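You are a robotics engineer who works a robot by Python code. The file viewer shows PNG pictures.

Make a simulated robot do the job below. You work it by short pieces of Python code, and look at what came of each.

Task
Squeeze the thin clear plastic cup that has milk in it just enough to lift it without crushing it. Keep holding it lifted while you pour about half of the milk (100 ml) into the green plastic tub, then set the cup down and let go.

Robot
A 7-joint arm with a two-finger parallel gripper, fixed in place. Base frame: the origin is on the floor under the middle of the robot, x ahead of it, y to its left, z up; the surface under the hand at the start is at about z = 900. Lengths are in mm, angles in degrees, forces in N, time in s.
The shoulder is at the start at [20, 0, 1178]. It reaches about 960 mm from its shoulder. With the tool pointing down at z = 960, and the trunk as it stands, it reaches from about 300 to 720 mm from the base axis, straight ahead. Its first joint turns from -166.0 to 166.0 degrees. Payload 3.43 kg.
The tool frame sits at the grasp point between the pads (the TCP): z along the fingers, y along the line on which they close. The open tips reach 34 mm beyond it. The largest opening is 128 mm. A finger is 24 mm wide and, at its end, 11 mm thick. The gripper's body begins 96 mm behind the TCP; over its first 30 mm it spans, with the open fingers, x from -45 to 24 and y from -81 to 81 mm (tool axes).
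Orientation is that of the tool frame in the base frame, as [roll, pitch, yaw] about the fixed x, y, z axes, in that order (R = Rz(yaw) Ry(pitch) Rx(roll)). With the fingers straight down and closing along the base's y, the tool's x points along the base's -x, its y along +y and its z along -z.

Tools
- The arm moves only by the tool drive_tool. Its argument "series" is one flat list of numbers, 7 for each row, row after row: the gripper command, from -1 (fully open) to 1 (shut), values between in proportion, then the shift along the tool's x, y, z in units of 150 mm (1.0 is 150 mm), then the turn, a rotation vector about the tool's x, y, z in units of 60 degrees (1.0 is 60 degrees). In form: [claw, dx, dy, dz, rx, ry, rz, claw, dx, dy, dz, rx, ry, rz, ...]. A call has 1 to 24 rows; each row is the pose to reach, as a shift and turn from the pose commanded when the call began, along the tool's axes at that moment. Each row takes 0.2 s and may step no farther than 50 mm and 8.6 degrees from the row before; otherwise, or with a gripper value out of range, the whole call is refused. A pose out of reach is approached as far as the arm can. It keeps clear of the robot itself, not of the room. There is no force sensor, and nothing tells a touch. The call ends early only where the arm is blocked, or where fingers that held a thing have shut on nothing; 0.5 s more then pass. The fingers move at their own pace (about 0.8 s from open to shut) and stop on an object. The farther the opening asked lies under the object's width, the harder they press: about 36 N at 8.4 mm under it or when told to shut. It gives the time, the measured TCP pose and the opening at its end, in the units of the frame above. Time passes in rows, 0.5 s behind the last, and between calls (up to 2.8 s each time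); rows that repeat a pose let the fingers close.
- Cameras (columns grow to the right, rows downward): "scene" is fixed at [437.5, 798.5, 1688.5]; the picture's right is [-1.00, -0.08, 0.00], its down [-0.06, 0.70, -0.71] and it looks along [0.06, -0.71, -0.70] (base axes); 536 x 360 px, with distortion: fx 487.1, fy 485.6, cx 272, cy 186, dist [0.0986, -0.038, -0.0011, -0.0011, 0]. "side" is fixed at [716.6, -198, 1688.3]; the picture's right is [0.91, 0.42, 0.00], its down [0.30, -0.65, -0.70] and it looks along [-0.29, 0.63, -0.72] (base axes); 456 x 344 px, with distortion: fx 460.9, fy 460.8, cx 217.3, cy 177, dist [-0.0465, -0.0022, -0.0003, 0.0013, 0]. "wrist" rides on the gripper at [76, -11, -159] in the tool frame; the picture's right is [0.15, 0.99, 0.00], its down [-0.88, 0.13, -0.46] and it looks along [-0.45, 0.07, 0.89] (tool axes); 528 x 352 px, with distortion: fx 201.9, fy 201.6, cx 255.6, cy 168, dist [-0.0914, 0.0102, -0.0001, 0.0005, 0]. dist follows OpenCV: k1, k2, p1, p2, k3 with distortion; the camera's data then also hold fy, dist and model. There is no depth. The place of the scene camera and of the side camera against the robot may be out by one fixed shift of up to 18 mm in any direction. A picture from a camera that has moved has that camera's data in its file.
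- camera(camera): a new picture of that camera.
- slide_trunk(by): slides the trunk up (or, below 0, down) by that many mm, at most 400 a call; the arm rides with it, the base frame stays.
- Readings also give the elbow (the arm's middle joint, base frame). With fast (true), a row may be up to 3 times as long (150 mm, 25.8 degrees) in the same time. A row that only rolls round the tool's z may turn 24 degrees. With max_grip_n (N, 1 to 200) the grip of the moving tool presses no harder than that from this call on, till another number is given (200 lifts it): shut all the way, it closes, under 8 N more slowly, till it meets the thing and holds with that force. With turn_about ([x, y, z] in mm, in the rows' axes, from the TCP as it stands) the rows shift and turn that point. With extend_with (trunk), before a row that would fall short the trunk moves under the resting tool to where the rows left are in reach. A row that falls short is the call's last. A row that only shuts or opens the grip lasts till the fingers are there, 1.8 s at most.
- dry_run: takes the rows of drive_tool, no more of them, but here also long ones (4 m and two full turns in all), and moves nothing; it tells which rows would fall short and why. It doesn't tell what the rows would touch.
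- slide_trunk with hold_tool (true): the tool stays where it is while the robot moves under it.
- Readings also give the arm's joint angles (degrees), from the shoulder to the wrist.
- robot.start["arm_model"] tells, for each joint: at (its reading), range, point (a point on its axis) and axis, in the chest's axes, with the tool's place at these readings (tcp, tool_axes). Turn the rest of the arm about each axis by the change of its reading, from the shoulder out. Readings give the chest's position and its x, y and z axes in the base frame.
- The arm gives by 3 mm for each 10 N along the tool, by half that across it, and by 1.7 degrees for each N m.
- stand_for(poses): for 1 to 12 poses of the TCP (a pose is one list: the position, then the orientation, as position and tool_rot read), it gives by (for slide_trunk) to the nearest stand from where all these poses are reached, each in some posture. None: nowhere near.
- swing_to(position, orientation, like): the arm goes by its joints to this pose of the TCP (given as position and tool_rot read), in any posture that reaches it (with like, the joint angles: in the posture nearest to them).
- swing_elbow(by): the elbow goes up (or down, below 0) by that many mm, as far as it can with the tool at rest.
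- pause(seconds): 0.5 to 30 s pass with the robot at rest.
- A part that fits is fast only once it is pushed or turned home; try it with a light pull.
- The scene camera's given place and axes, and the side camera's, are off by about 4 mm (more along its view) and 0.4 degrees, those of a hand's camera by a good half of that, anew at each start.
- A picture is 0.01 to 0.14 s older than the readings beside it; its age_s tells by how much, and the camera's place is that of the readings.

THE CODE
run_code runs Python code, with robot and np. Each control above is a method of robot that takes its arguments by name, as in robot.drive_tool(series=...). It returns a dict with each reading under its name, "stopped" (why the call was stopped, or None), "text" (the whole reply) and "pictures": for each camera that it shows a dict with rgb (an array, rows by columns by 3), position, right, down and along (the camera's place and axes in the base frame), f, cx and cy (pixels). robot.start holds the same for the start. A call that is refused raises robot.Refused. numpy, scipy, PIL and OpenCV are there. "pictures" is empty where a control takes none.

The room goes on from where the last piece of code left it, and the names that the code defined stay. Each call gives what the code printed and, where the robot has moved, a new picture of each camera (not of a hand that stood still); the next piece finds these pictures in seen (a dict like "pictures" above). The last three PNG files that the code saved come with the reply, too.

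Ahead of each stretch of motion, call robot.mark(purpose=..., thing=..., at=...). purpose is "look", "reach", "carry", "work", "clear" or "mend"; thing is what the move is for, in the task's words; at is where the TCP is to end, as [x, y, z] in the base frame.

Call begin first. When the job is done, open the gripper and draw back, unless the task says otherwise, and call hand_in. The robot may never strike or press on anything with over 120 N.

Request:
begin()

```text
The code runs in /workdir/runs/start0.
t: 0.0
position: [289.6, 407.9, 1277.3]
tool_rot: [179.9, 0.0, -180.0]
grip_width: 128.1
joint angles: [-50.4, 16.7, 8.1, 76.7, -2.3, 86.7, 58.3]
elbow: [103.4, 109.0, 1513.9]
trunk travel left (down, up): [-242.0, 83.0]
chest position: [-0.2, -0.2, 1178.6]
chest axes: [[1.0, 0.0, 0.0], [0.0, 1.0, 0.0], [0.0, 0.0, 1.0]]
at 0 s; pictures: scene, wrist, side
```

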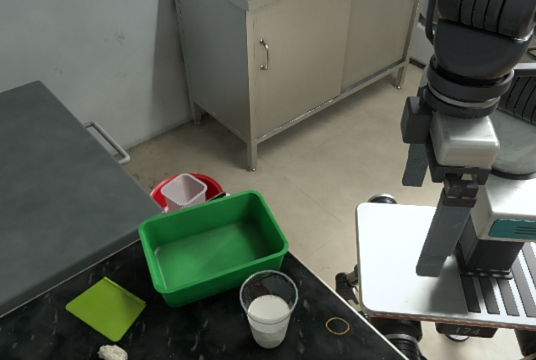

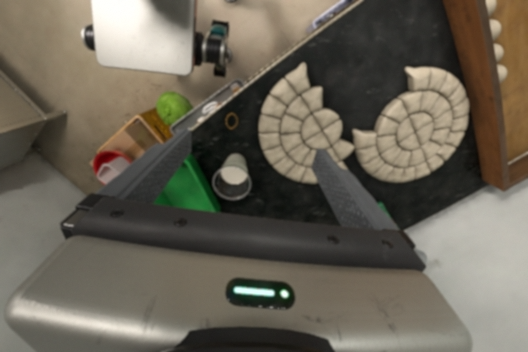

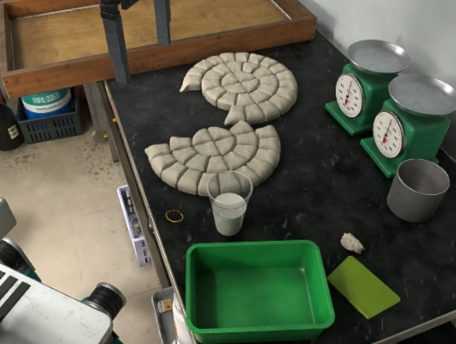

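```python
from PIL import Image
import cv2
S=robot.start
print(S.keys())
for k,v in S.items():
    if k!='pictures': print(k,v)
for c,p in S['pictures'].items():
    print(c,{k:v for k,v in p.items() if k!='rgb'})
    im=Image.fromarray(p['rgb']); im.resize((im.width*3,im.height*3),Image.BICUBIC).save(f'{c}0.png')
```

```text
dict_keys(['stopped', 'text', 't', 'position', 'tool_rot', 'grip_width', 'joint angles', 'elbow', 'trunk travel left (down, up)', 'chest position', 'chest axes', 'pictures', 'arm_model'])
stopped None
text t: 0.0
position: [289.6, 407.9, 1277.3]
tool_rot: [179.9, 0.0, -180.0]
grip_width: 128.1
joint angles: [-50.4, 16.7, 8.1, 76.7, -2.3, 86.7, 58.3]
elbow: [103.4, 109.0, 1513.9]
trunk travel left (down, up): [-242.0, 83.0]
chest position: [-0.2, -0.2, 1178.6]
chest axes: [[1.0, 0.0, 0.0], [0.0, 1.0, 0.0], [0.0, 0.0, 1.0]]
t 0.0
position [289.6, 407.9, 1277.3]
tool_rot [179.9, 0.0, -180.0]
grip_width 128.1
joint angles [-50.4, 16.7, 8.1, 76.7, -2.3, 86.7, 58.3]
elbow [103.4, 109.0, 1513.9]
trunk travel left (down, up) [-242.0, 83.0]
chest position [-0.2, -0.2, 1178.6]
chest axes [[1.0, 0.0, 0.0], [0.0, 1.0, 0.0], [0.0, 0.0, 1.0]]
arm_model {'at': [-50.39, 16.7, 8.11, 76.73, -2.33, 86.73, 58.3], 'range': [[-164.0, 164.0], [-84.0, 118.0], [-147.0, 147.0], [2.0, 147.0], [-164.0, 164.0], [-115.0, 115.0], [-172.0, 172.0]], 'point': [[20.0, 0.0, -150.0], [20.0, 0.0, 0.0], [39.8, 23.9, 103.4], [103.8, 109.2, 334.6], [164.9, 205.3, 364.1], [289.8, 407.5, 350.6], [289.8, 407.5, 280.6]], 'axis': [[0.0, 0.0, -1.0], [-0.7704, 0.6376, 0.0], [0.1832, 0.2214, 0.9578], [-0.8488, 0.5272, 0.0405], [0.5248, 0.8493, -0.057], [-0.8507, 0.5257, 0.0], [0.0, 0.0, -1.0]], 'slides': [False, False, False, False, False, False, False], 'tcp': [289.8, 407.5, 99.6], 'tool_axes':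 [[-1.0, 0.0002, 0.0], [0.0002, 1.0, 0.0], [0.0, 0.0, -1.0]]}
scene {'position': array([ 437.5,  798.5, 1688.5]), 'right': array([-0.9966, -0.0821,  0.    ]), 'down': array([-0.0578,  0.7021, -0.7097]), 'along': array([ 0.0583, -0.7073, -0.7045]), 'f': 487.1, 'cx': 272.0, 'cy': 186.0, 'fy': 485.6, 'dist': array([ 0.0986, -0.038 , -0.0011, -0.0011,  0.    ]), 'model': 'radial', 'age_s': 0.031}
wrist {'position': array([ 213.4,  397. , 1435.9]), 'right': array([-1.456e-01,  9.894e-01,  6.000e-04]), 'down': array([0.8811, 0.1294, 0.455 ]), 'along': array([ 0.4501,  0.0667, -0.8905]), 'f': 201.9, 'cx': 255.6, 'cy': 168.0, 'fy': 201.6, 'dist': array([-0.0914,  0.0102, -0.0001,  0.0005,  0.    ]), 'model': 'radial', 'age_s': 0.027}
side {'position': array([ 716.6, -198. , 1688.3]), 'right': array([0.9073, 0.4205, 0.    ]), 'down': array([ 0.301 , -0.6495, -0.6982]), 'along': array([-0.2936,  0.6335, -0.7159]), 'f': 460.9, 'cx': 217.3, 'cy': 177.0, 'fy': 460.8, 'dist': array([-0.0465, -0.0022, -0.0003,  0.0013,  0.    ]), 'model': 'radial', 'age_s': 0.034}
at 0 s; pictures: scene0.png, wrist0.png, side0.png
```

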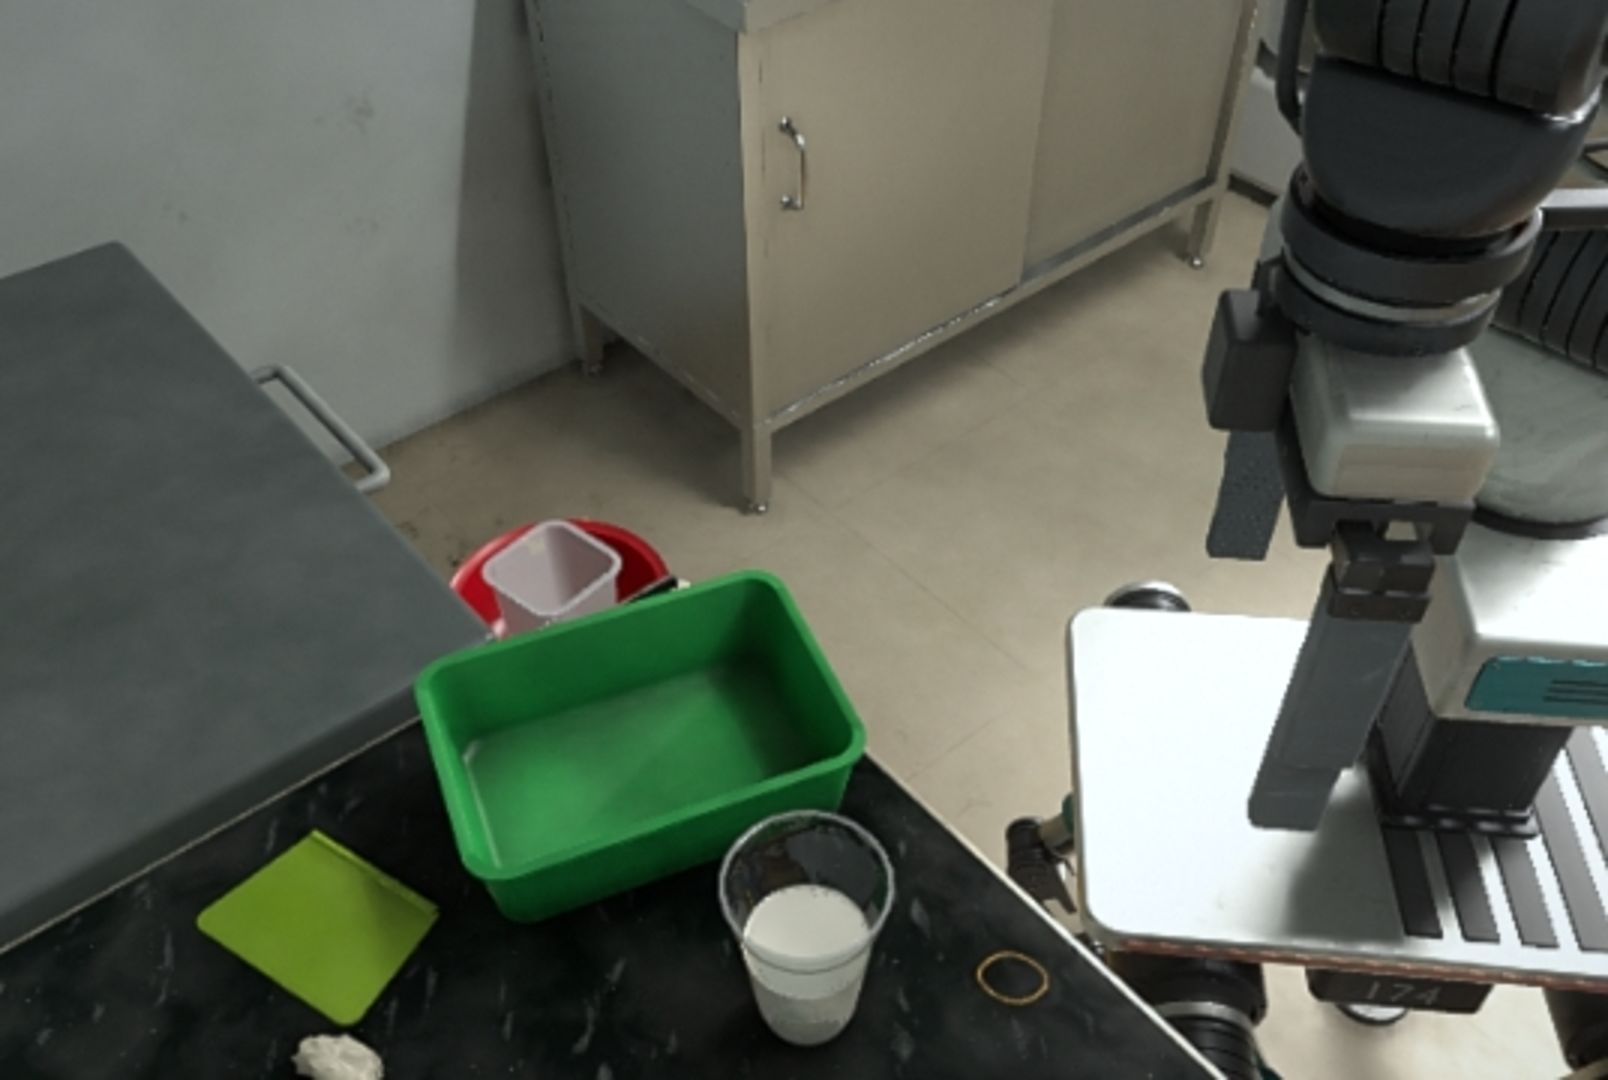

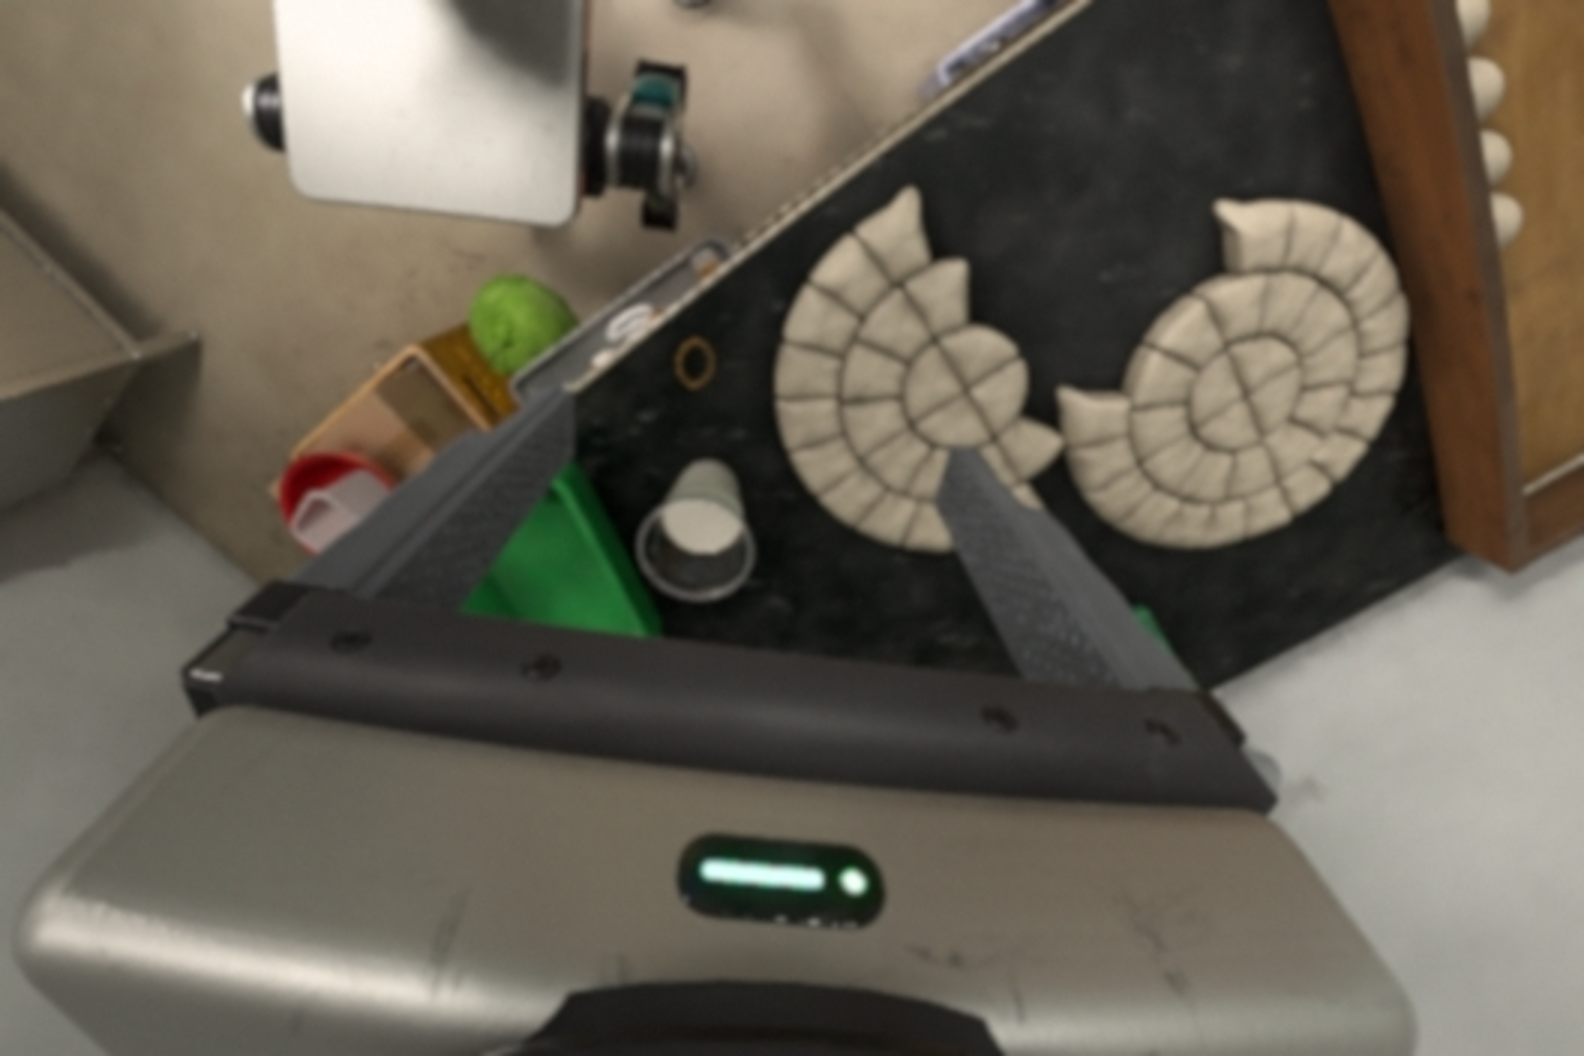

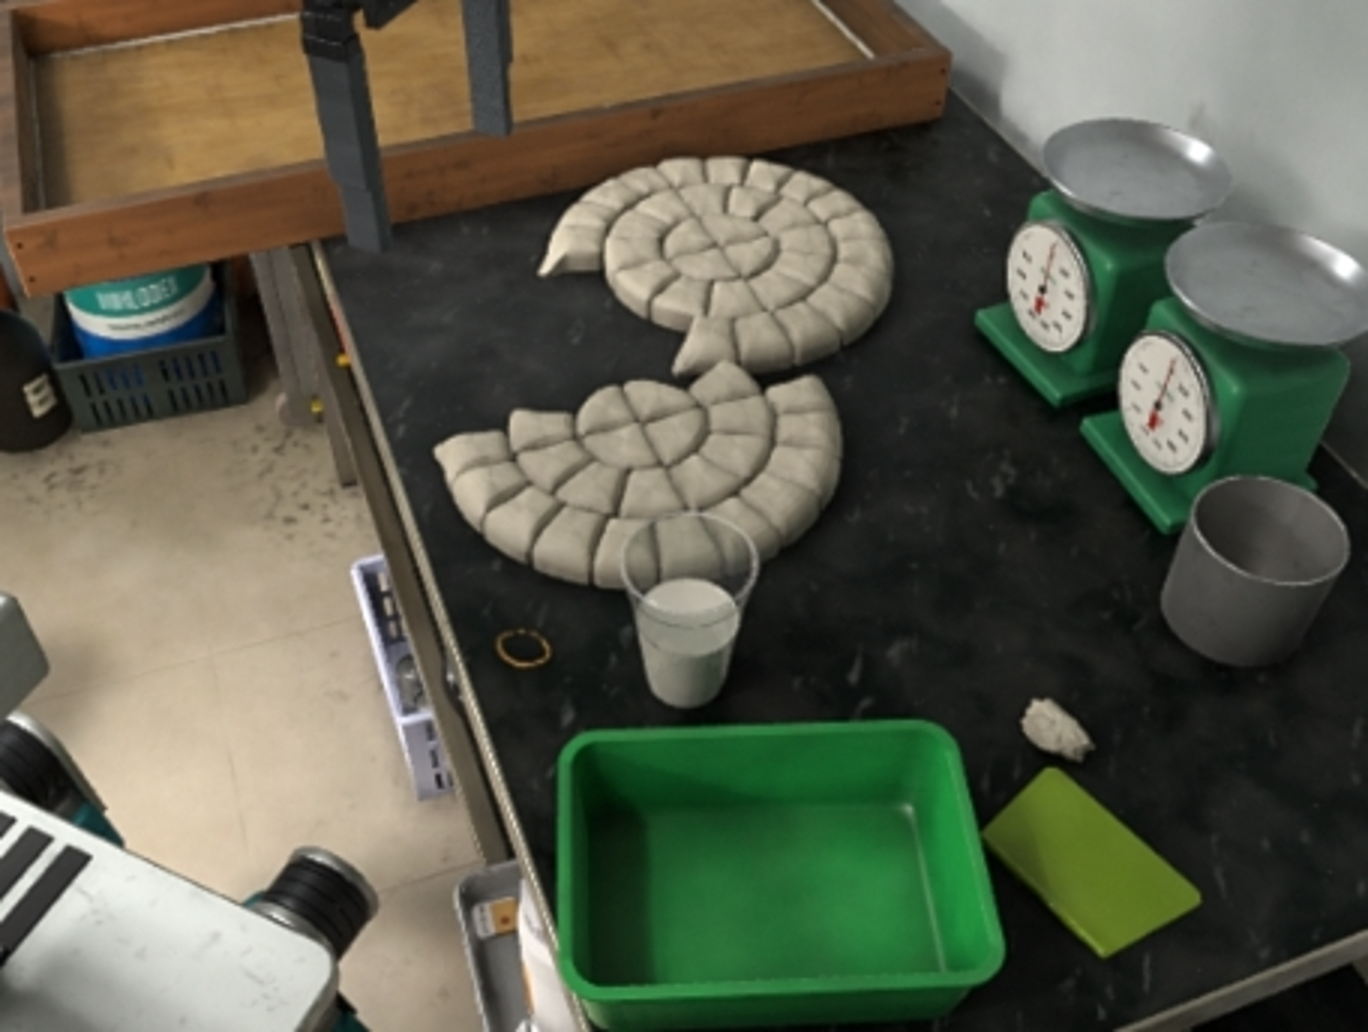

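```python
from scipy.spatial.transform import Rotation as Rot
from scipy.optimize import least_squares
from PIL import ImageDraw
P0=S['pictures']
def KM(p): return np.array([[p['f'],0,p['cx']],[0,p['fy'],p['cy']],[0,0,1.]])
def RC(p): return np.array([p['right'],p['down'],p['along']])
def proj(p,X,off=np.zeros(3)):
    X=np.atleast_2d(np.array(X,float)); Xc=(X-p['position']-off)@RC(p).T
    uv,_=cv2.projectPoints(Xc,np.zeros(3),np.zeros(3),KM(p),np.array(p['dist'],float)); return uv[:,0]
def ray(p,uv):
    n=cv2.undistortPointsIter(np.array(uv,float).reshape(-1,1,2),KM(p),np.array(p['dist'],float),None,None,(3,100,1e-9))[:,0]
    d=np.c_[n,np.ones(len(n))]@RC(p); return d/np.linalg.norm(d,axis=1)[:,None]
def onz(p,uv,z,off=np.zeros(3)):
    d=ray(p,uv); o=p['position']+off; return o+d*((z-o[2])/d[:,2])[:,None]
def tri(obs):
    A=np.zeros((3,3));b=np.zeros(3)
    for p,uv in obs:
        d=ray(p,uv)[0];M=np.eye(3)-np.outer(d,d);A+=M;b+=M@p['position']
    X=np.linalg.solve(A,b)
    return X,[np.linalg.norm(np.cross(X-p['position'],ray(p,uv)[0])) for p,uv in obs]
def crop(p,box,s,name,marks=None,gamma=1.0,grid=10):
    a=p['rgb'] if isinstance(p,dict) else p
    a=(255*(np.clip(a,0,255)/255.)**gamma).astype(np.uint8)
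    im=Image.fromarray(a).crop(box); im=im.resize((im.width*s,im.height*s),Image.BICUBIC)
    d=ImageDraw.Draw(im)
    if grid:
      for x in range(-(-box[0]//grid)*grid,box[2],grid):
        X=(x-box[0]+.5)*s; d.line([X,0,X,8],fill='yellow'); d.text((X+2,8),str(x),fill='yellow')
      for y in range(-(-box[1]//grid)*grid,box[3],grid):
        Y=(y-box[1]+.5)*s; d.line([0,Y,8,Y],fill='yellow'); d.text((10,Y-5),str(y),fill='yellow')
    for pts,col in (marks or []):
        for u,v in pts:
            X=(u-box[0]+.5)*s;Y=(v-box[1]+.5)*s; d.ellipse([X-1.2,Y-1.2,X+1.2,Y+1.2],fill=col)
    if name: im.save(name)
    return im
def avg(c,n=8):
    ps=[robot.camera(camera=c)['pictures'][c] for _ in range(n)]
    p=dict(ps[-1]); p['rgb']=np.mean([q['rgb'].astype(float) for q in ps],0); return p
A0={c:avg(c) for c in ['scene','side','wrist']}
crop(A0['scene'],(225,260,315,360),10,'a.png',gamma=.8)
crop(A0['side'],(190,160,270,245),12,'b.png',gamma=.8)
crop(A0['wrist'],(200,140,270,210),14,'c.png',gamma=.8)
print(robot.camera(camera='side')['text'])
```

```text
taken
at 0 s; pictures: a.png, b.png, c.png
```

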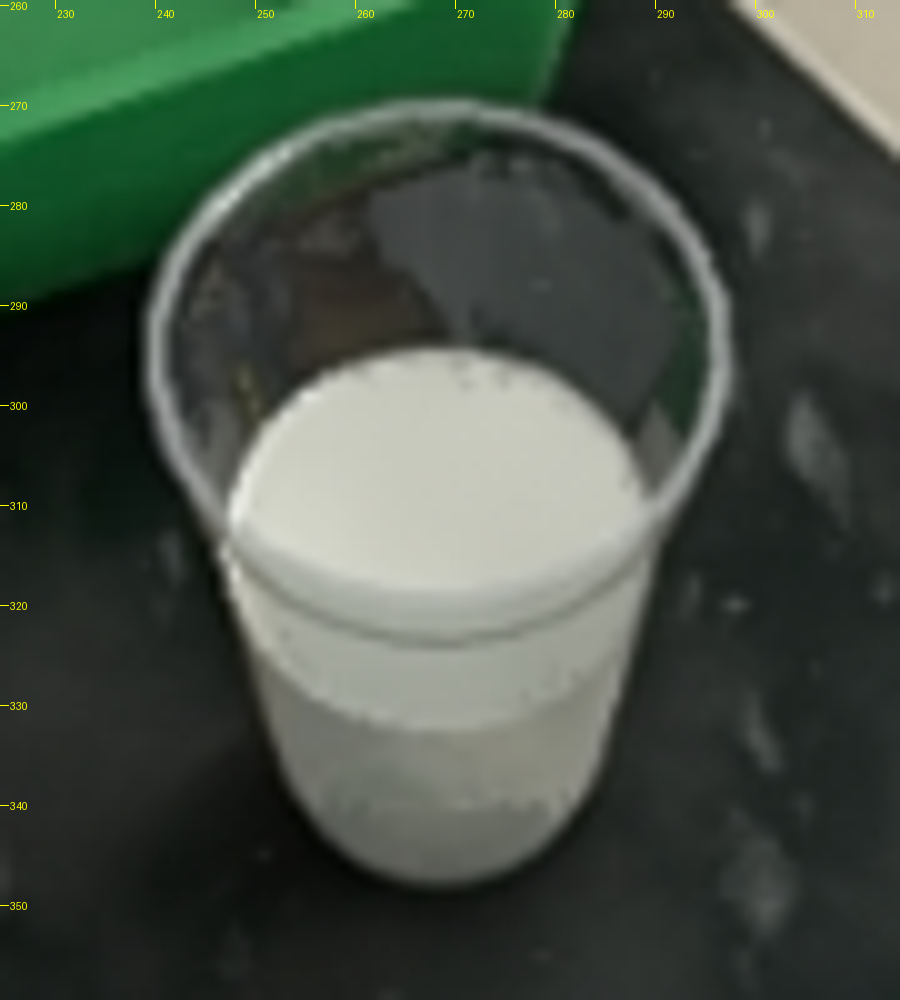

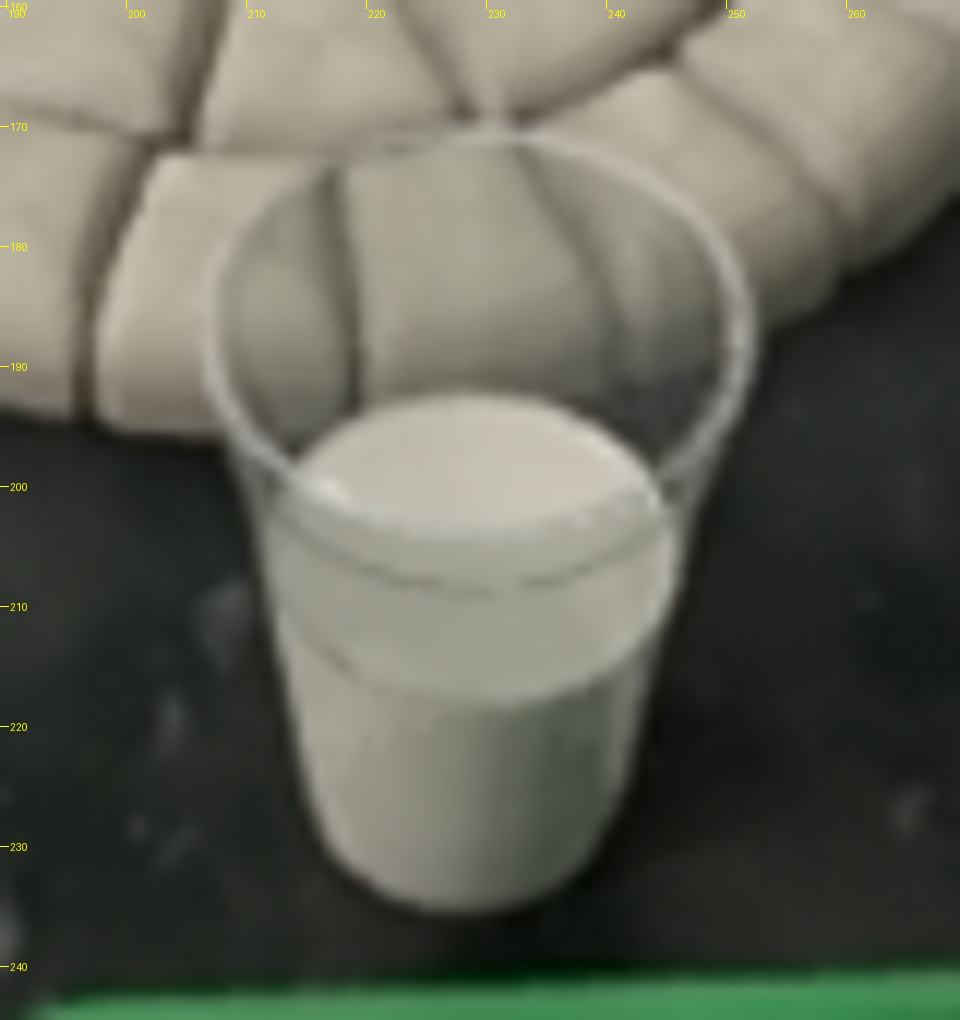

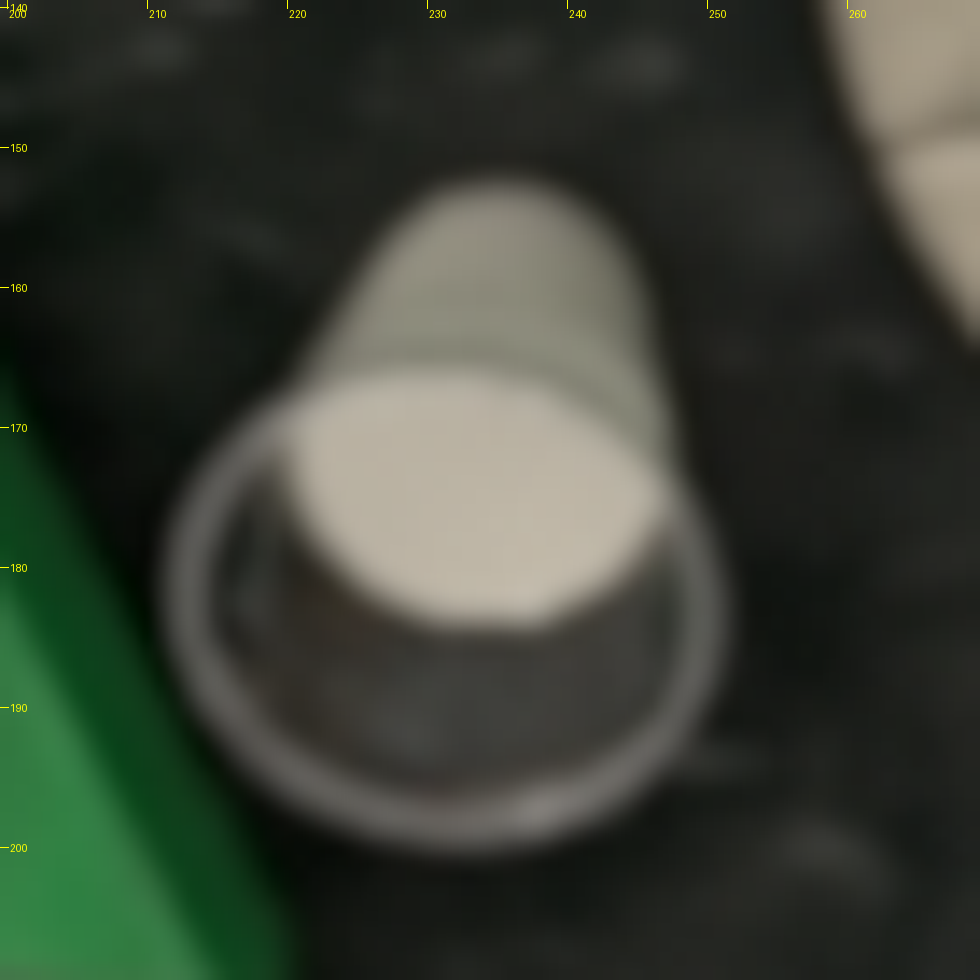

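```python
def cv(pts,box,s): return np.array(pts,float)/s+np.array(box[:2])-.5
obs={
'scene':dict(rim=cv([(440,108),(300,143),(200,225),(155,345),(185,470),(300,572),(440,602),(580,570),(690,470),(721,350),(680,225),(580,142)],(225,260),10),
 milk=cv([(440,347),(330,371),(250,452),(226,530),(330,708),(440,731),(550,705),(635,470),(560,378)],(225,260),10),
 bot=cv([(290,790),(340,856),(440,888),(540,857),(595,785)],(225,260),10)),
'side':dict(rim=cv([(480,134),(330,163),(240,235),(210,330),(245,430),(330,490),(480,530),(680,460),(742,335),(700,220),(600,155)],(190,160),12),
 milk=cv([(470,392),(370,412),(305,460),(590,425),(655,490),(675,560),(610,672),(490,706),(380,685)],(190,160),12),
 bot=cv([(325,845),(385,895),(470,914),(555,893),(612,830)],(190,160),12)),
'wrist':dict(rim=cv([(250,440),(200,515),(183,600),(215,710),(320,800),(460,833),(600,795),(680,715),(708,610),(685,510)],(200,140),14),
 milk=cv([(287,460),(310,540),(390,610),(490,630),(590,605),(655,535)],(200,140),14),
 bot=cv([(400,225),(450,187),(505,176),(570,195),(625,250)],(200,140),14))}
def res(x,mode):
    cx,cy,zr,rr,zm,rm,zb,rb=x[:8]
    offs={'scene':x[8:11],'side':x[11:14],'wrist':x[14:17]}
    r=[]
    for c in obs:
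        for k,(z,rad) in dict(rim=(zr,rr),milk=(zm,rm),bot=(zb,rb)).items():
            X=onz(A0[c],obs[c][k],z,offs[c]); r+=list((np.hypot(X[:,0]-cx,X[:,1]-cy)-rad)/.5)
    r+=list((offs['scene']+offs['side'])/2/10)+list((offs['scene']-offs['side'])/mode)+list(offs['wrist']/3)
    return np.array(r)
for mode in [8,20]:
    f=least_squares(res,np.r_[480,330,1030,45,980,35,900,28,np.zeros(9)],args=(mode,))
    print(f.x.round(1),np.sqrt(np.mean(f.fun**2)),np.sqrt(np.diag(np.linalg.inv(f.jac.T@f.jac))).round(1))
print('band',tri([(A0['scene'],(1012/3-.5,978/3-.5)),(A0['side'],(523/3-.5,648/3-.5))]),onz(A0['wrist'],(694/3-.5,363/3-.5),900))
crop(A0['scene'],(400,160,470,290),8,'a.png',gamma=.8)
crop(A0['side'],(90,0,190,100),10,'b.png',gamma=.7)
T=np.array(S['position'])
for c in ['scene','side','wrist']:
    print(c,proj(A0[c],[T+[sx*12,sy*yy,-34] for sy in(-1,1) for yy in (64,75) for sx in (-1,1)]).round(1).tolist())
```

```text
[ 4.6560e+02  3.7690e+02  1.0349e+03  4.4100e+01  9.7990e+02  3.5300e+01
  9.1250e+02  2.7700e+01 -1.2400e+01 -2.0000e-01  5.3000e+00 -1.2000e+01
  3.4000e+00  8.2000e+00  1.1000e+00 -1.0000e-01 -6.0000e-01] 1.0177836639949116 [3.4 2.9 4.4 0.3 4.7 0.3 5.1 0.4 3.2 4.2 3.7 4.5 5.2 3.7 2.9 2.9 2.9]
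[ 256.8  409.7 1423.2   27.  1389.9   21.1 1360.    22.2 -205.5 -130.7
  138.  -315.7  263.3  133.8   23.5   -6.   -12.2] 4.617817160601495 [3.1 2.9 3.3 0.5 3.5 0.4 3.8 0.5 3.1 6.  7.8 4.3 6.8 7.6 2.9 2.9 2.9]
band (array([358.62550338, 349.25173391, 902.98029758]), [np.float64(1.11309292476362), np.float64(1.1130929247637869)]) [[352.47268055 350.73868985 900.        ]]
scene [[426.3, 190.7], [407.0, 189.6], [425.1, 184.6], [406.0, 183.6], [443.5, 274.0], [420.7, 272.3], [445.3, 282.6], [422.2, 280.8]]
side [[118.5, 76.4], [130.3, 79.7], [114.9, 79.7], [126.8, 83.0], [156.0, 42.1], [167.0, 44.7], [158.9, 39.4], [169.9, 42.1]]
wrist [[192.8, 129.6], [192.6, 151.9], [181.8, 128.2], [182.1, 150.5], [318.5, 147.2], [312.3, 167.8], [328.7, 148.7], [322.0, 169.1]]
at 0 s; pictures: a.png, b.png
```

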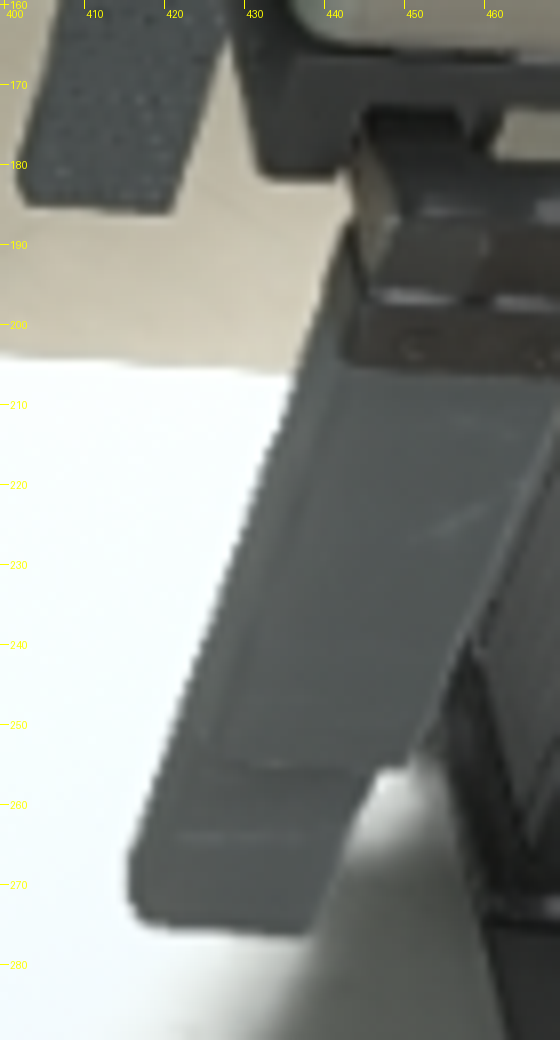

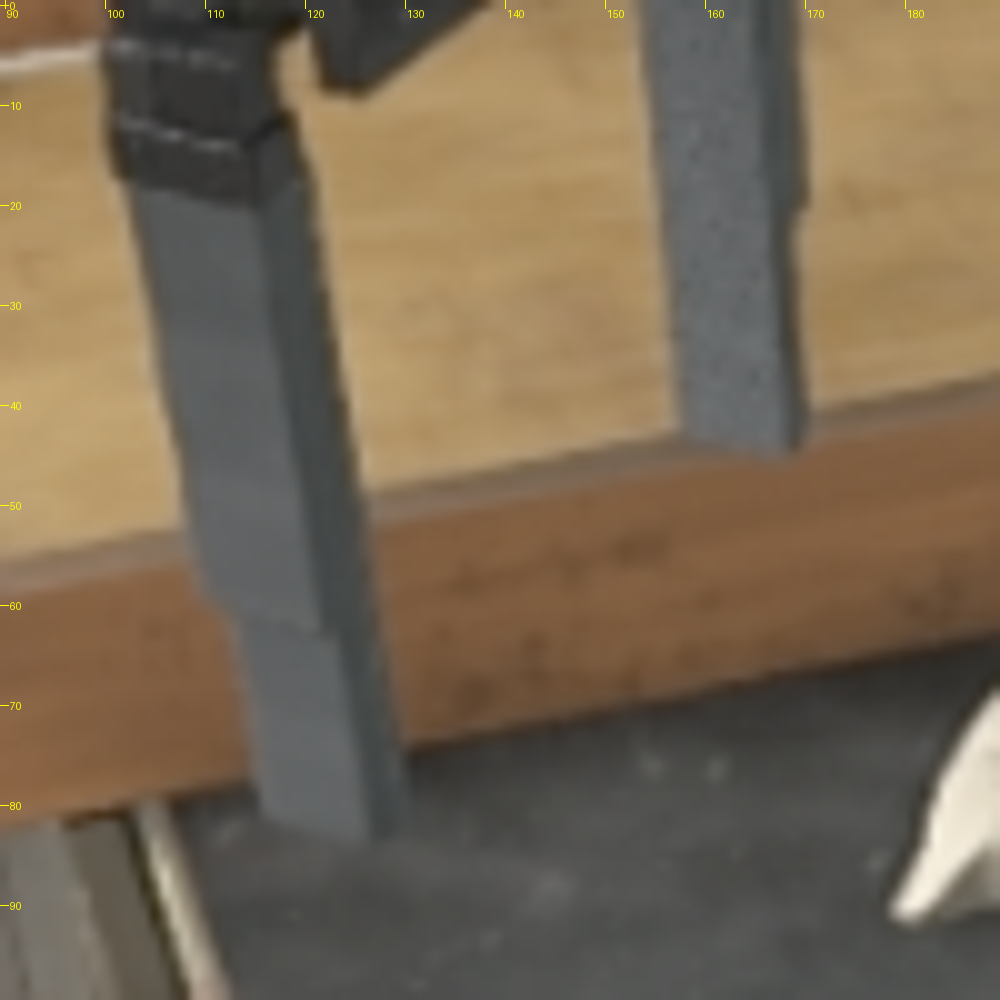

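```python
np.set_printoptions(suppress=True,linewidth=160)
def adj(p,x):
    q=dict(p); q['position']=p['position']+x[:3]; R=Rot.from_rotvec(np.radians(x[3:6])).as_matrix()
    for k in ['right','down','along']: q[k]=R@p[k]
    return q
fing={'scene':[((-12,-64,-34),(421.2,185.9)),((12,-64,-34),(402.2,185.0)),((-12,75,-34),(438.7,276.4)),((12,75,-34),(416.2,274.9))],
 'side':[((-12,-75,-34),(115.5,81.2)),((12,-75,-34),(127,84)),((12,-64,-34),(130.7,80.5)),((-12,64,-34),(157.2,42.8)),((12,64,-34),(168,45.4))]}
def t3(u,v): return (u/3-.5,v/3-.5)
ties=[{'scene':t3(1012,978),'side':t3(523,648),'wrist':t3(694,363)},
 {'side':t3(641,421),'wrist':t3(962,384)},{'side':t3(718,245),'wrist':t3(1247,393)},
 {'side':t3(434,449),'wrist':t3(912,186)},
 {'scene':t3(198,922),'side':t3(1200,900)},{'scene':t3(316,830),'side':t3(1105,956)},{'scene':t3(439,912),'side':t3(984,835)},{'scene':t3(348,1025),'side':t3(1053,767)}]
X0=np.array([tri([(A0[c],uv) for c,uv in t.items()])[0] for t in ties]); print(X0.round(1))
def res(x):
    cx,cy,zr,rr,zm,rm,zb,rb=x[:8]
    ca={'scene':x[8:14],'side':x[14:20],'wrist':x[20:26]}; C={c:adj(A0[c],ca[c]) for c in ca}
    Xs=x[26:].reshape(-1,3); r=[]
    for c in obs:
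        for k,(z,rad) in dict(rim=(zr,rr),milk=(zm,rm),bot=(zb,rb)).items():
            X=onz(C[c],obs[c][k],z); r+=list((np.hypot(X[:,0]-cx,X[:,1]-cy)-rad)/.8)
    for c in fing:
        for d,uv in fing[c]: r+=list((proj(C[c],T+d)[0]-uv)/.6)
    for t,X in zip(ties,Xs):
        for c,uv in t.items(): r+=list((proj(C[c],X)[0]-uv)/.6)
    r+=list((ca['scene'][:3]+ca['side'][:3])/2/10)+list((ca['scene'][:3]-ca['side'][:3])/8)+list(ca['wrist'][:3]/2)
    r+=list(ca['scene'][3:]/.35)+list(ca['side'][3:]/.35)+list(ca['wrist'][3:]/.25)
    r+=[(Xs[0,2]-901)/5]
    return np.array(r)
f=least_squares(res,np.r_[466,377,1030,44,975,35,905,28,np.zeros(18),X0.ravel()])
sd=np.sqrt(np.diag(np.linalg.inv(f.jac.T@f.jac)))
print(f.x[:8].round(1),sd[:8].round(1),np.sqrt(np.mean(f.fun**2)));print(f.x[8:26].reshape(3,6).round(2));print(f.x[26:].reshape(-1,3).round(1))
CA={'scene':f.x[8:14],'side':f.x[14:20],'wrist':f.x[20:26]}; C0={c:adj(A0[c],CA[c]) for c in CA}; cup0=f.x[:8].copy()
crop(A0['scene'],(125,175,305,315),7,'a.png')
crop(A0['side'],(170,225,350,344),7,'b.png')
# top-down mosaic
def ortho(p,z,xr=(50,900),yr=(-50,900)):
    xs,ys=np.meshgrid(np.arange(*xr),np.arange(yr[1],yr[0],-1))
    uv=proj(p,np.c_[xs.ravel(),ys.ravel(),np.full(xs.size,z)]).astype(np.float32).reshape(*xs.shape,2)
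    im=Image.fromarray(cv2.remap(np.clip(p['rgb'],0,255).astype(np.uint8),uv[...,0],uv[...,1],cv2.INTER_CUBIC)); d=ImageDraw.Draw(im)
    for x in range(100,xr[1],100): d.line([x-xr[0],0,x-xr[0],im.height],fill=(90,90,0)); d.text((x-xr[0]+2,2),str(x),fill='yellow')
    for y in range(0,yr[1],100): d.line([0,yr[1]-y,im.width,yr[1]-y],fill=(90,90,0)); d.text((2,yr[1]-y),str(y),fill='yellow')
    return im
ortho(C0['side'],905).save('c.png')
```

```text
[[356.2 350.  900.3]
 [334.6 590.7 920.1]
 [294.7 857.9 922. ]
 [183.1 509.5 901. ]
 [847.2 348.3 901.4]
 [798.8 281.7 905.5]
 [706.9 334.5 905.3]
 [736.9 408.3 903.6]]
[ 472.8  380.3 1022.    44.7  966.4   35.7  899.1   28.5] [1.1 1.  1.6 0.2 2.  0.2 2.7 0.6] 0.7204842670769267
[[-5.78  6.55  0.62  0.12  0.01  0.05]
 [-3.    4.   -0.25 -0.04 -0.02  0.06]
 [ 2.54  1.58 -3.57  0.3   0.02 -0.02]]
[[353.4 355.2 898.7]
 [334.2 591.2 923.8]
 [295.1 853.2 928.4]
 [184.1 510.9 904.1]
 [844.3 354.5 896.9]
 [795.7 287.5 901. ]
 [703.1 340.3 900.8]
 [733.4 414.7 899. ]]
at 0 s; pictures: a.png, b.png, c.png
```

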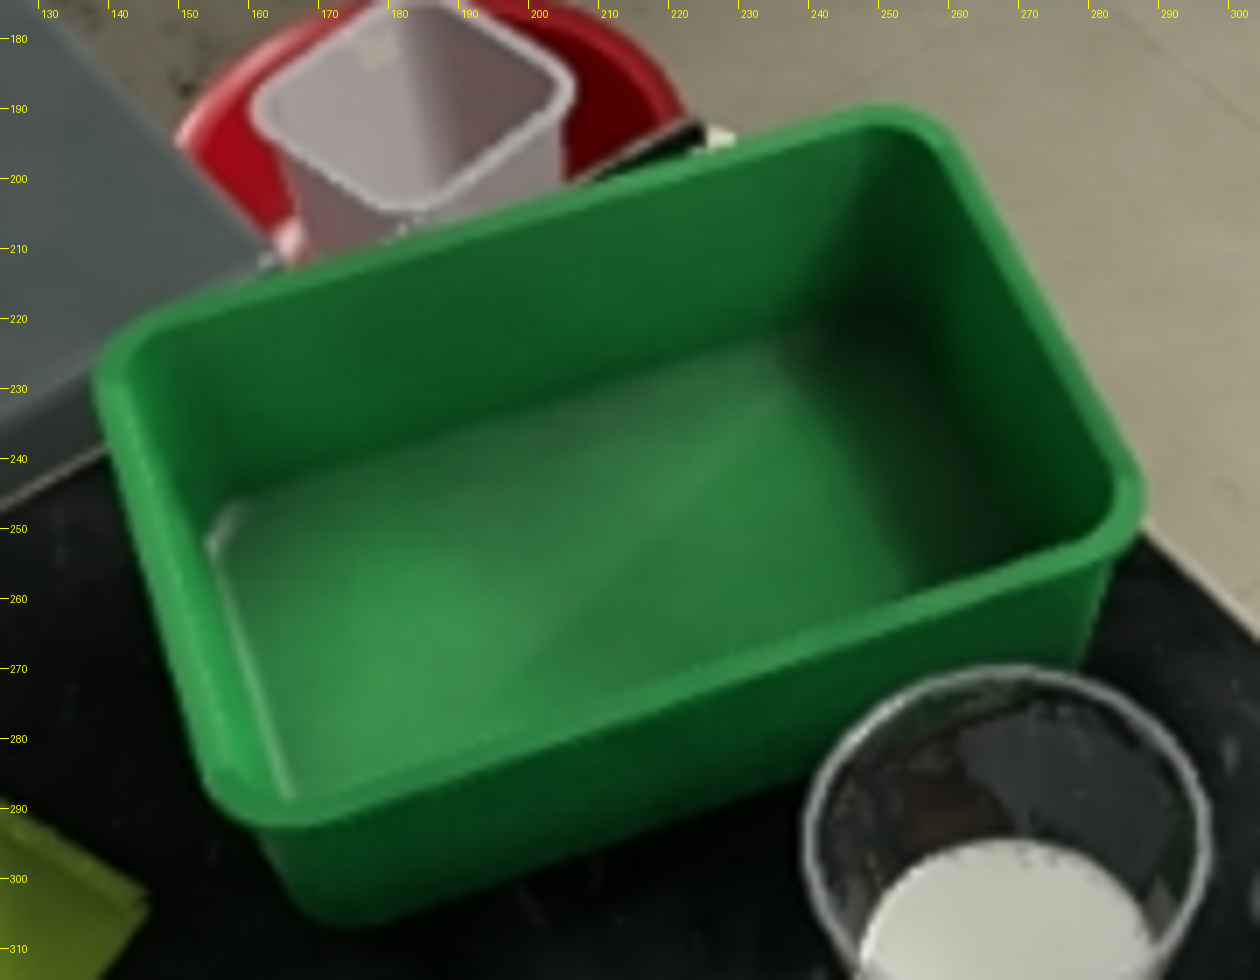

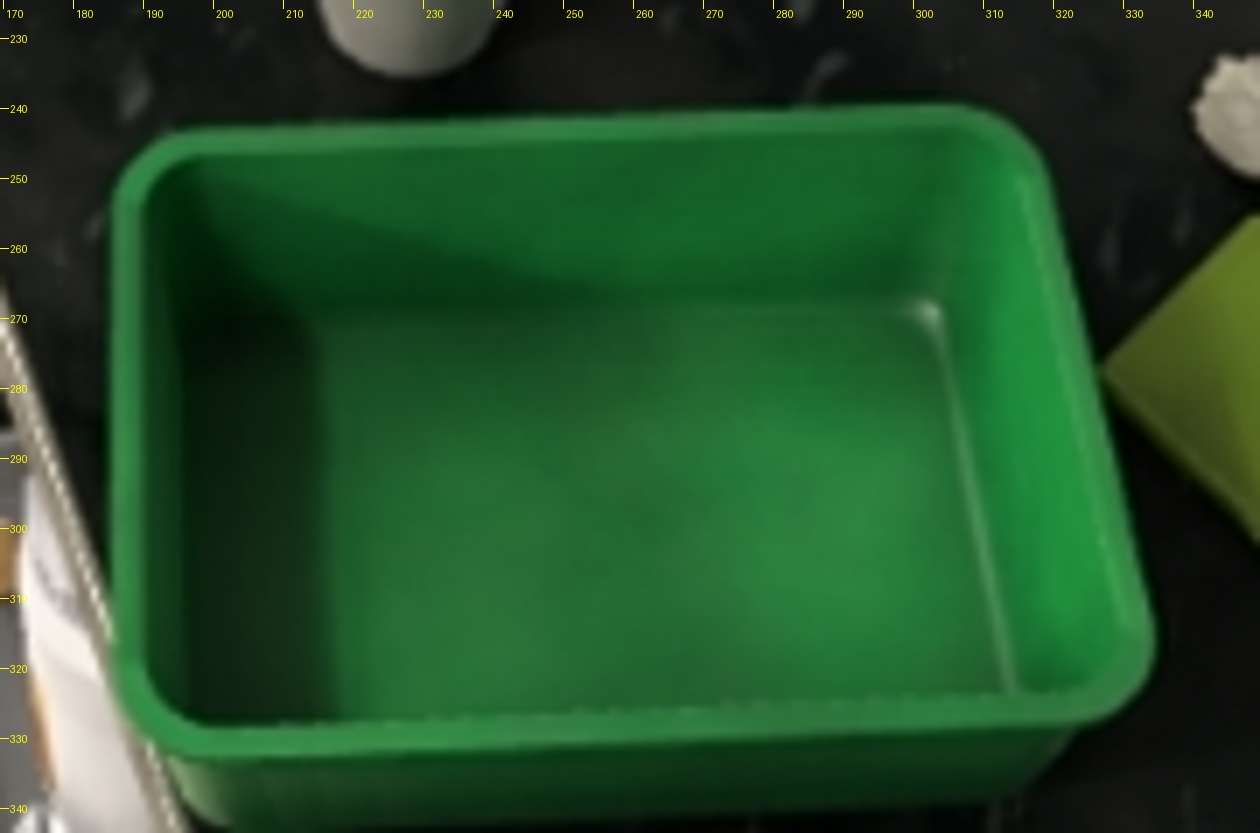

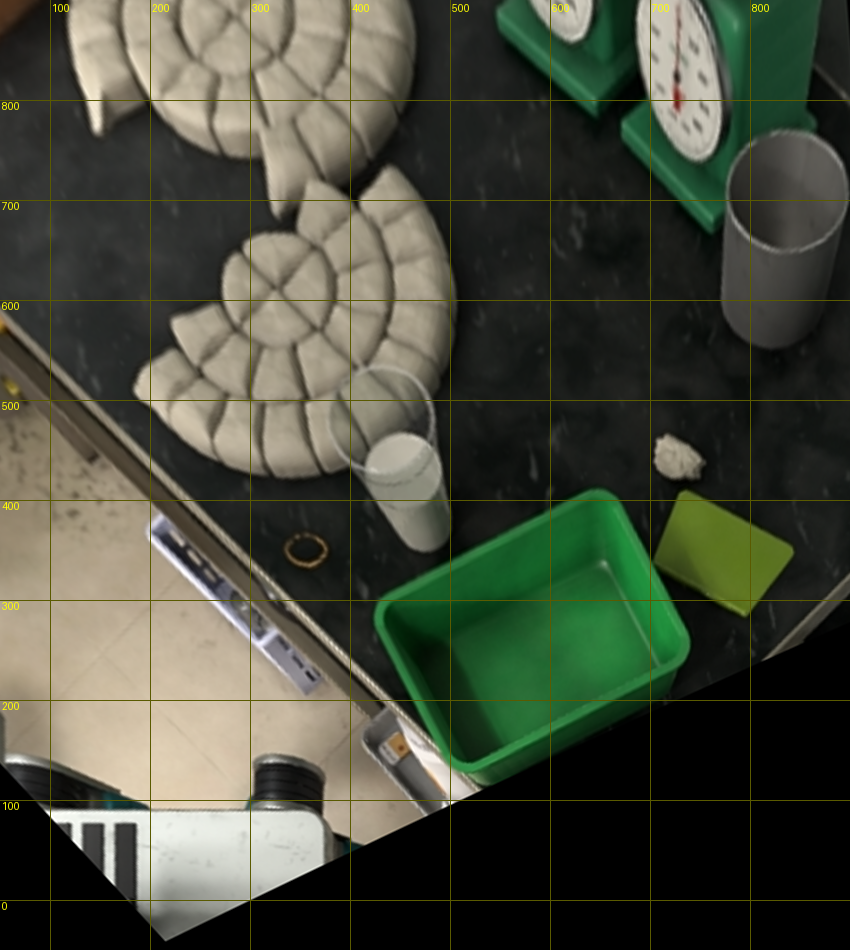

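```python
tubo={'scene':cv([(160,306),(500,203),(840,106),(965,145),(1040,275),(1125,430),(1095,562),(700,697),(340,820),(200,770),(150,585),(98,405)],(125,175),7),
'side':cv([(200,129),(550,116),(930,102),(1052,180),(1100,385),(1152,610),(1060,723),(650,742),(240,758),(110,650),(110,430),(111,220)],(170,225),7)}
def rt(x):
    r=[]
    for c in tubo:
        X=onz(C0[c],tubo[c],x[2])[:,:2]-x[:2]; a=np.radians(x[3])
        u=X@[np.cos(a),np.sin(a)];v=X@[-np.sin(a),np.cos(a)]
        r+=list(np.maximum(abs(u)-x[4],abs(v)-x[5]))
    return np.array(r)
ft=least_squares(rt,[590,230,990,28,125,85]);print(ft.x.round(1),ft.fun.round(1)); tub=ft.x
def vol(th,rb=27.5,rt_=43.5,H=121,level=None):
    # volume kept in cup tilted by th (deg), liquid plane through lip (or at given level above lip)
    t=np.radians(th); z=np.linspace(0,H,600); r=rb+(rt_-rb)*z/H
    h=H*np.cos(t)-rt_*np.sin(t)+(level or 0)
    x0=np.clip((z*np.cos(t)-h)/max(np.sin(t),1e-6)/r,-1,1)
    return np.trapezoid(r*r*(np.arccos(x0)-x0*np.sqrt(1-x0*x0)),z)/1000
for rb,rt_ in [(27.5,43.5),(26.5,43),(28,44)]:
    print(rb,rt_,'V0',vol(0,rb,rt_,121,-55.6).round(1),[(t,round(vol(t,rb,rt_))) for t in range(44,76,2)])
```

```text
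[592.5 230.1 972.3  27.4 126.2  91.1] [-0.6  0.9  0.2  0.3  0.8  0.2  0.3  0.5  0.3  0.1 -0.7 -0.7 -0.5 -0.3 -0.3  0.7  0.5  0.2 -0.1 -0.1 -0.3 -0.5 -0.4 -0.4]
27.5 43.5 V0 209.2 [(44, 279), (46, 266), (48, 254), (50, 240), (52, 226), (54, 211), (56, 195), (58, 177), (60, 159), (62, 140), (64, 121), (66, 103), (68, 85), (70, 69), (72, 53), (74, 39)]
26.5 43 V0 198.1 [(44, 267), (46, 256), (48, 243), (50, 230), (52, 217), (54, 202), (56, 187), (58, 171), (60, 154), (62, 135), (64, 117), (66, 99), (68, 82), (70, 66), (72, 51), (74, 37)]
28 44 V0 215.7 [(44, 285), (46, 272), (48, 259), (50, 245), (52, 230), (54, 215), (56, 198), (58, 180), (60, 161), (62, 142), (64, 123), (66, 104), (68, 86), (70, 69), (72, 54), (74, 39)]
at 0 s; pictures: none, as the robot has not moved
```

```python
AM=S['arm_model']
def fk(q,chest=np.array([0,0,1178.6])):
    R=np.eye(3);t=np.zeros(3);pts=[]
    for i in range(7):
        p=np.array(AM['point'][i]);Ri=Rot.from_rotvec(np.radians(q[i]-AM['at'][i])*np.array(AM['axis'][i])).as_matrix()
        pts.append(R@p+t+chest); t=R@(p-Ri@p)+t;R=R@Ri
    return R@np.array(AM['tcp'])+t+chest,R@np.array(AM['tool_axes']).T,np.array(pts)
rng=np.array(AM['range'])
def ik(p,R,q0,w=.05):
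    def r(q):
        a,B,_=fk(q); return np.r_[a-p,300*Rot.from_matrix(B@R.T).as_rotvec(),w*(q-q0)]
    s=least_squares(r,np.clip(q0,rng[:,0]+.1,rng[:,1]-.1),bounds=(rng[:,0],rng[:,1])); return s.x,np.linalg.norm(s.fun[:6])
def Rg(psi,pitch,tilt=0):
    p=np.radians(pitch)
    B=np.array([[-np.sin(p),0,-np.cos(p)],[0,1,0],[np.cos(p),0,-np.sin(p)]]).T
    return Rot.from_euler('z',psi,degrees=True).as_matrix()@Rot.from_euler('x',tilt,degrees=True).as_matrix()@B
def eul(R): return Rot.from_matrix(R).as_euler('xyz',degrees=True)
def Rm(e): return Rot.from_euler('xyz',e,degrees=True).as_matrix()
cmd=[np.array(S['position']),Rm(S['tool_rot'])]
def rows(poses,base=None):
    p0,R0=base or cmd; out=[]
    for g,p,R in poses: out+=[float(g)]+list(R0.T@(p-p0)/150)+list(Rot.from_matrix(R0.T@R).as_rotvec(degrees=True)/60)
    return [float(v) for v in out]
def ease(n): 
    s=np.arange(1,n+1)/n; return s*s*(3-2*s)
def slerp(Ra,Rb,s): return Ra@Rot.from_rotvec(s*Rot.from_matrix(Ra.T@Rb).as_rotvec()).as_matrix()
a=np.radians(tub[3]);tu=np.array([np.cos(a),np.sin(a),0]);tv=np.array([-np.sin(a),np.cos(a),0]);tc=np.array([tub[0],tub[1],0])
for psi in (28,33,38):
    G=np.array([472.8,380.3,960]);R=Rg(psi,30);pre=G-95*R[:,2]
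    q=np.array([-48,20,0,125,0,-30,0.]);print('psi',psi)
    PP=tc-40*tu+70*tv+[0,0,1045]
    for p,RR in [(pre,R),(G,R),(G+[0,0,90],R),(PP,Rg(psi,30,35)),(PP,Rg(psi,30,55)),(PP,Rg(psi,30,70))]:
        q,e=ik(p,RR,q);print(p.round(),q.round(),round(e,2),fk(q)[2][[3,5]].round().tolist())
    print(robot.dry_run(series=rows([(-1,cmd[0]+(pre-cmd[0])*s,slerp(cmd[1],R,s)) for s in ease(14)]+[(-1,G,R),(-1,G+[0,0,90],R)]+[(-1,PP,Rg(psi,30,t)) for t in (35,55,70)])))
```

```text
psi 28
[ 400.  342. 1008.] [-55.  30.  -4. 140.  26. -51.  -3.] 0.04 [[142.0, 173.0, 1472.0], [208.0, 240.0, 1133.0]]
[473. 380. 960.] [-51.  43.  -5. 125.  21. -47.  -2.] 0.01 [[193.0, 208.0, 1419.0], [281.0, 278.0, 1086.0]]
[ 473.  380. 1050.] [-53.  29.  -7. 127.  25. -36.  -8.] 0.02 [[146.0, 160.0, 1478.0], [281.0, 278.0, 1175.0]]
[ 525.  274. 1045.] [-16.  31.   1. 130. -35. -50.  50.] 0.13 [[228.0, 62.0, 1468.0], [367.0, 108.0, 1148.0]]
[ 525.  274. 1045.] [ -8.  37.   5. 128. -45. -60.  68.] 0.02 [[262.0, 38.0, 1445.0], [381.0, 81.0, 1117.0]]
[ 525.  274. 1045.] [ -3.  42.   8. 126. -49. -68.  78.] 0.01 [[287.0, 20.0, 1422.0], [388.0, 68.0, 1088.0]]
{'stopped': None, 'text': 'every row is in reach', 'every row is in reach': '', 'pictures': {}}
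psi 33
[ 404.  335. 1008.] [-51.  30.  -4. 142.  15. -51.  -1.] 0.03 [[155.0, 160.0, 1474.0], [222.0, 217.0, 1133.0]]
[473. 380. 960.] [-48.  42.  -4. 126.  12. -48.   0.] 0.01 [[203.0, 197.0, 1420.0], [290.0, 262.0, 1086.0]]
[ 473.  380. 1050.] [-49.  28.  -6. 128.  14. -36.  -4.] 0.02 [[154.0, 149.0, 1480.0], [290.0, 262.0, 1175.0]]
[ 525.  274. 1045.] [-16.  32.  -1. 128. -45. -51.  55.] 0.12 [[233.0, 59.0, 1465.0], [382.0, 95.0, 1148.0]]
[ 525.  274. 1045.] [ -8.  38.   3. 125. -54. -61.  72.] 0.02 [[266.0, 37.0, 1441.0], [398.0, 69.0, 1117.0]]
[ 525.  274. 1045.] [ -4.  43.   5. 123. -57. -69.  82.] 0.01 [[290.0, 20.0, 1418.0], [407.0, 57.0, 1088.0]]
{'stopped': None, 'text': 'every row is in reach', 'every row is in reach': '', 'pictures': {}}
psi 38
[ 408.  330. 1008.] [-45.  29.  -3. 143.   4. -52.   1.] 0.03 [[168.0, 146.0, 1475.0], [237.0, 196.0, 1133.0]]
[473. 380. 960.] [-44.  42.  -3. 126.   3. -48.   2.] 0.01 [[215.0, 185.0, 1421.0], [301.0, 246.0, 1086.0]]
[ 473.  380. 1050.] [-45.  28.  -4. 128.   3. -36.   1.] 0.02 [[164.0, 138.0, 1481.0], [302.0, 246.0, 1175.0]]
[ 525.  274. 1045.] [-15.  33.  -3. 126. -54. -53.  59.] 0.12 [[239.0, 56.0, 1461.0], [398.0, 83.0, 1148.0]]
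[ 525.  274. 1045.] [ -8.  39.   0. 122. -61. -63.  76.] 0.02 [[271.0, 36.0, 1437.0], [417.0, 59.0, 1117.0]]
[ 525.  274. 1045.] [ -4.  44.   3. 120. -64. -71.  87.] 0.01 [[295.0, 21.0, 1413.0], [426.0, 47.0, 1088.0]]
{'stopped': None, 'text': 'every row is in reach', 'every row is in reach': '', 'pictures': {}}
at 0 s; pictures: scene, wrist, side
```

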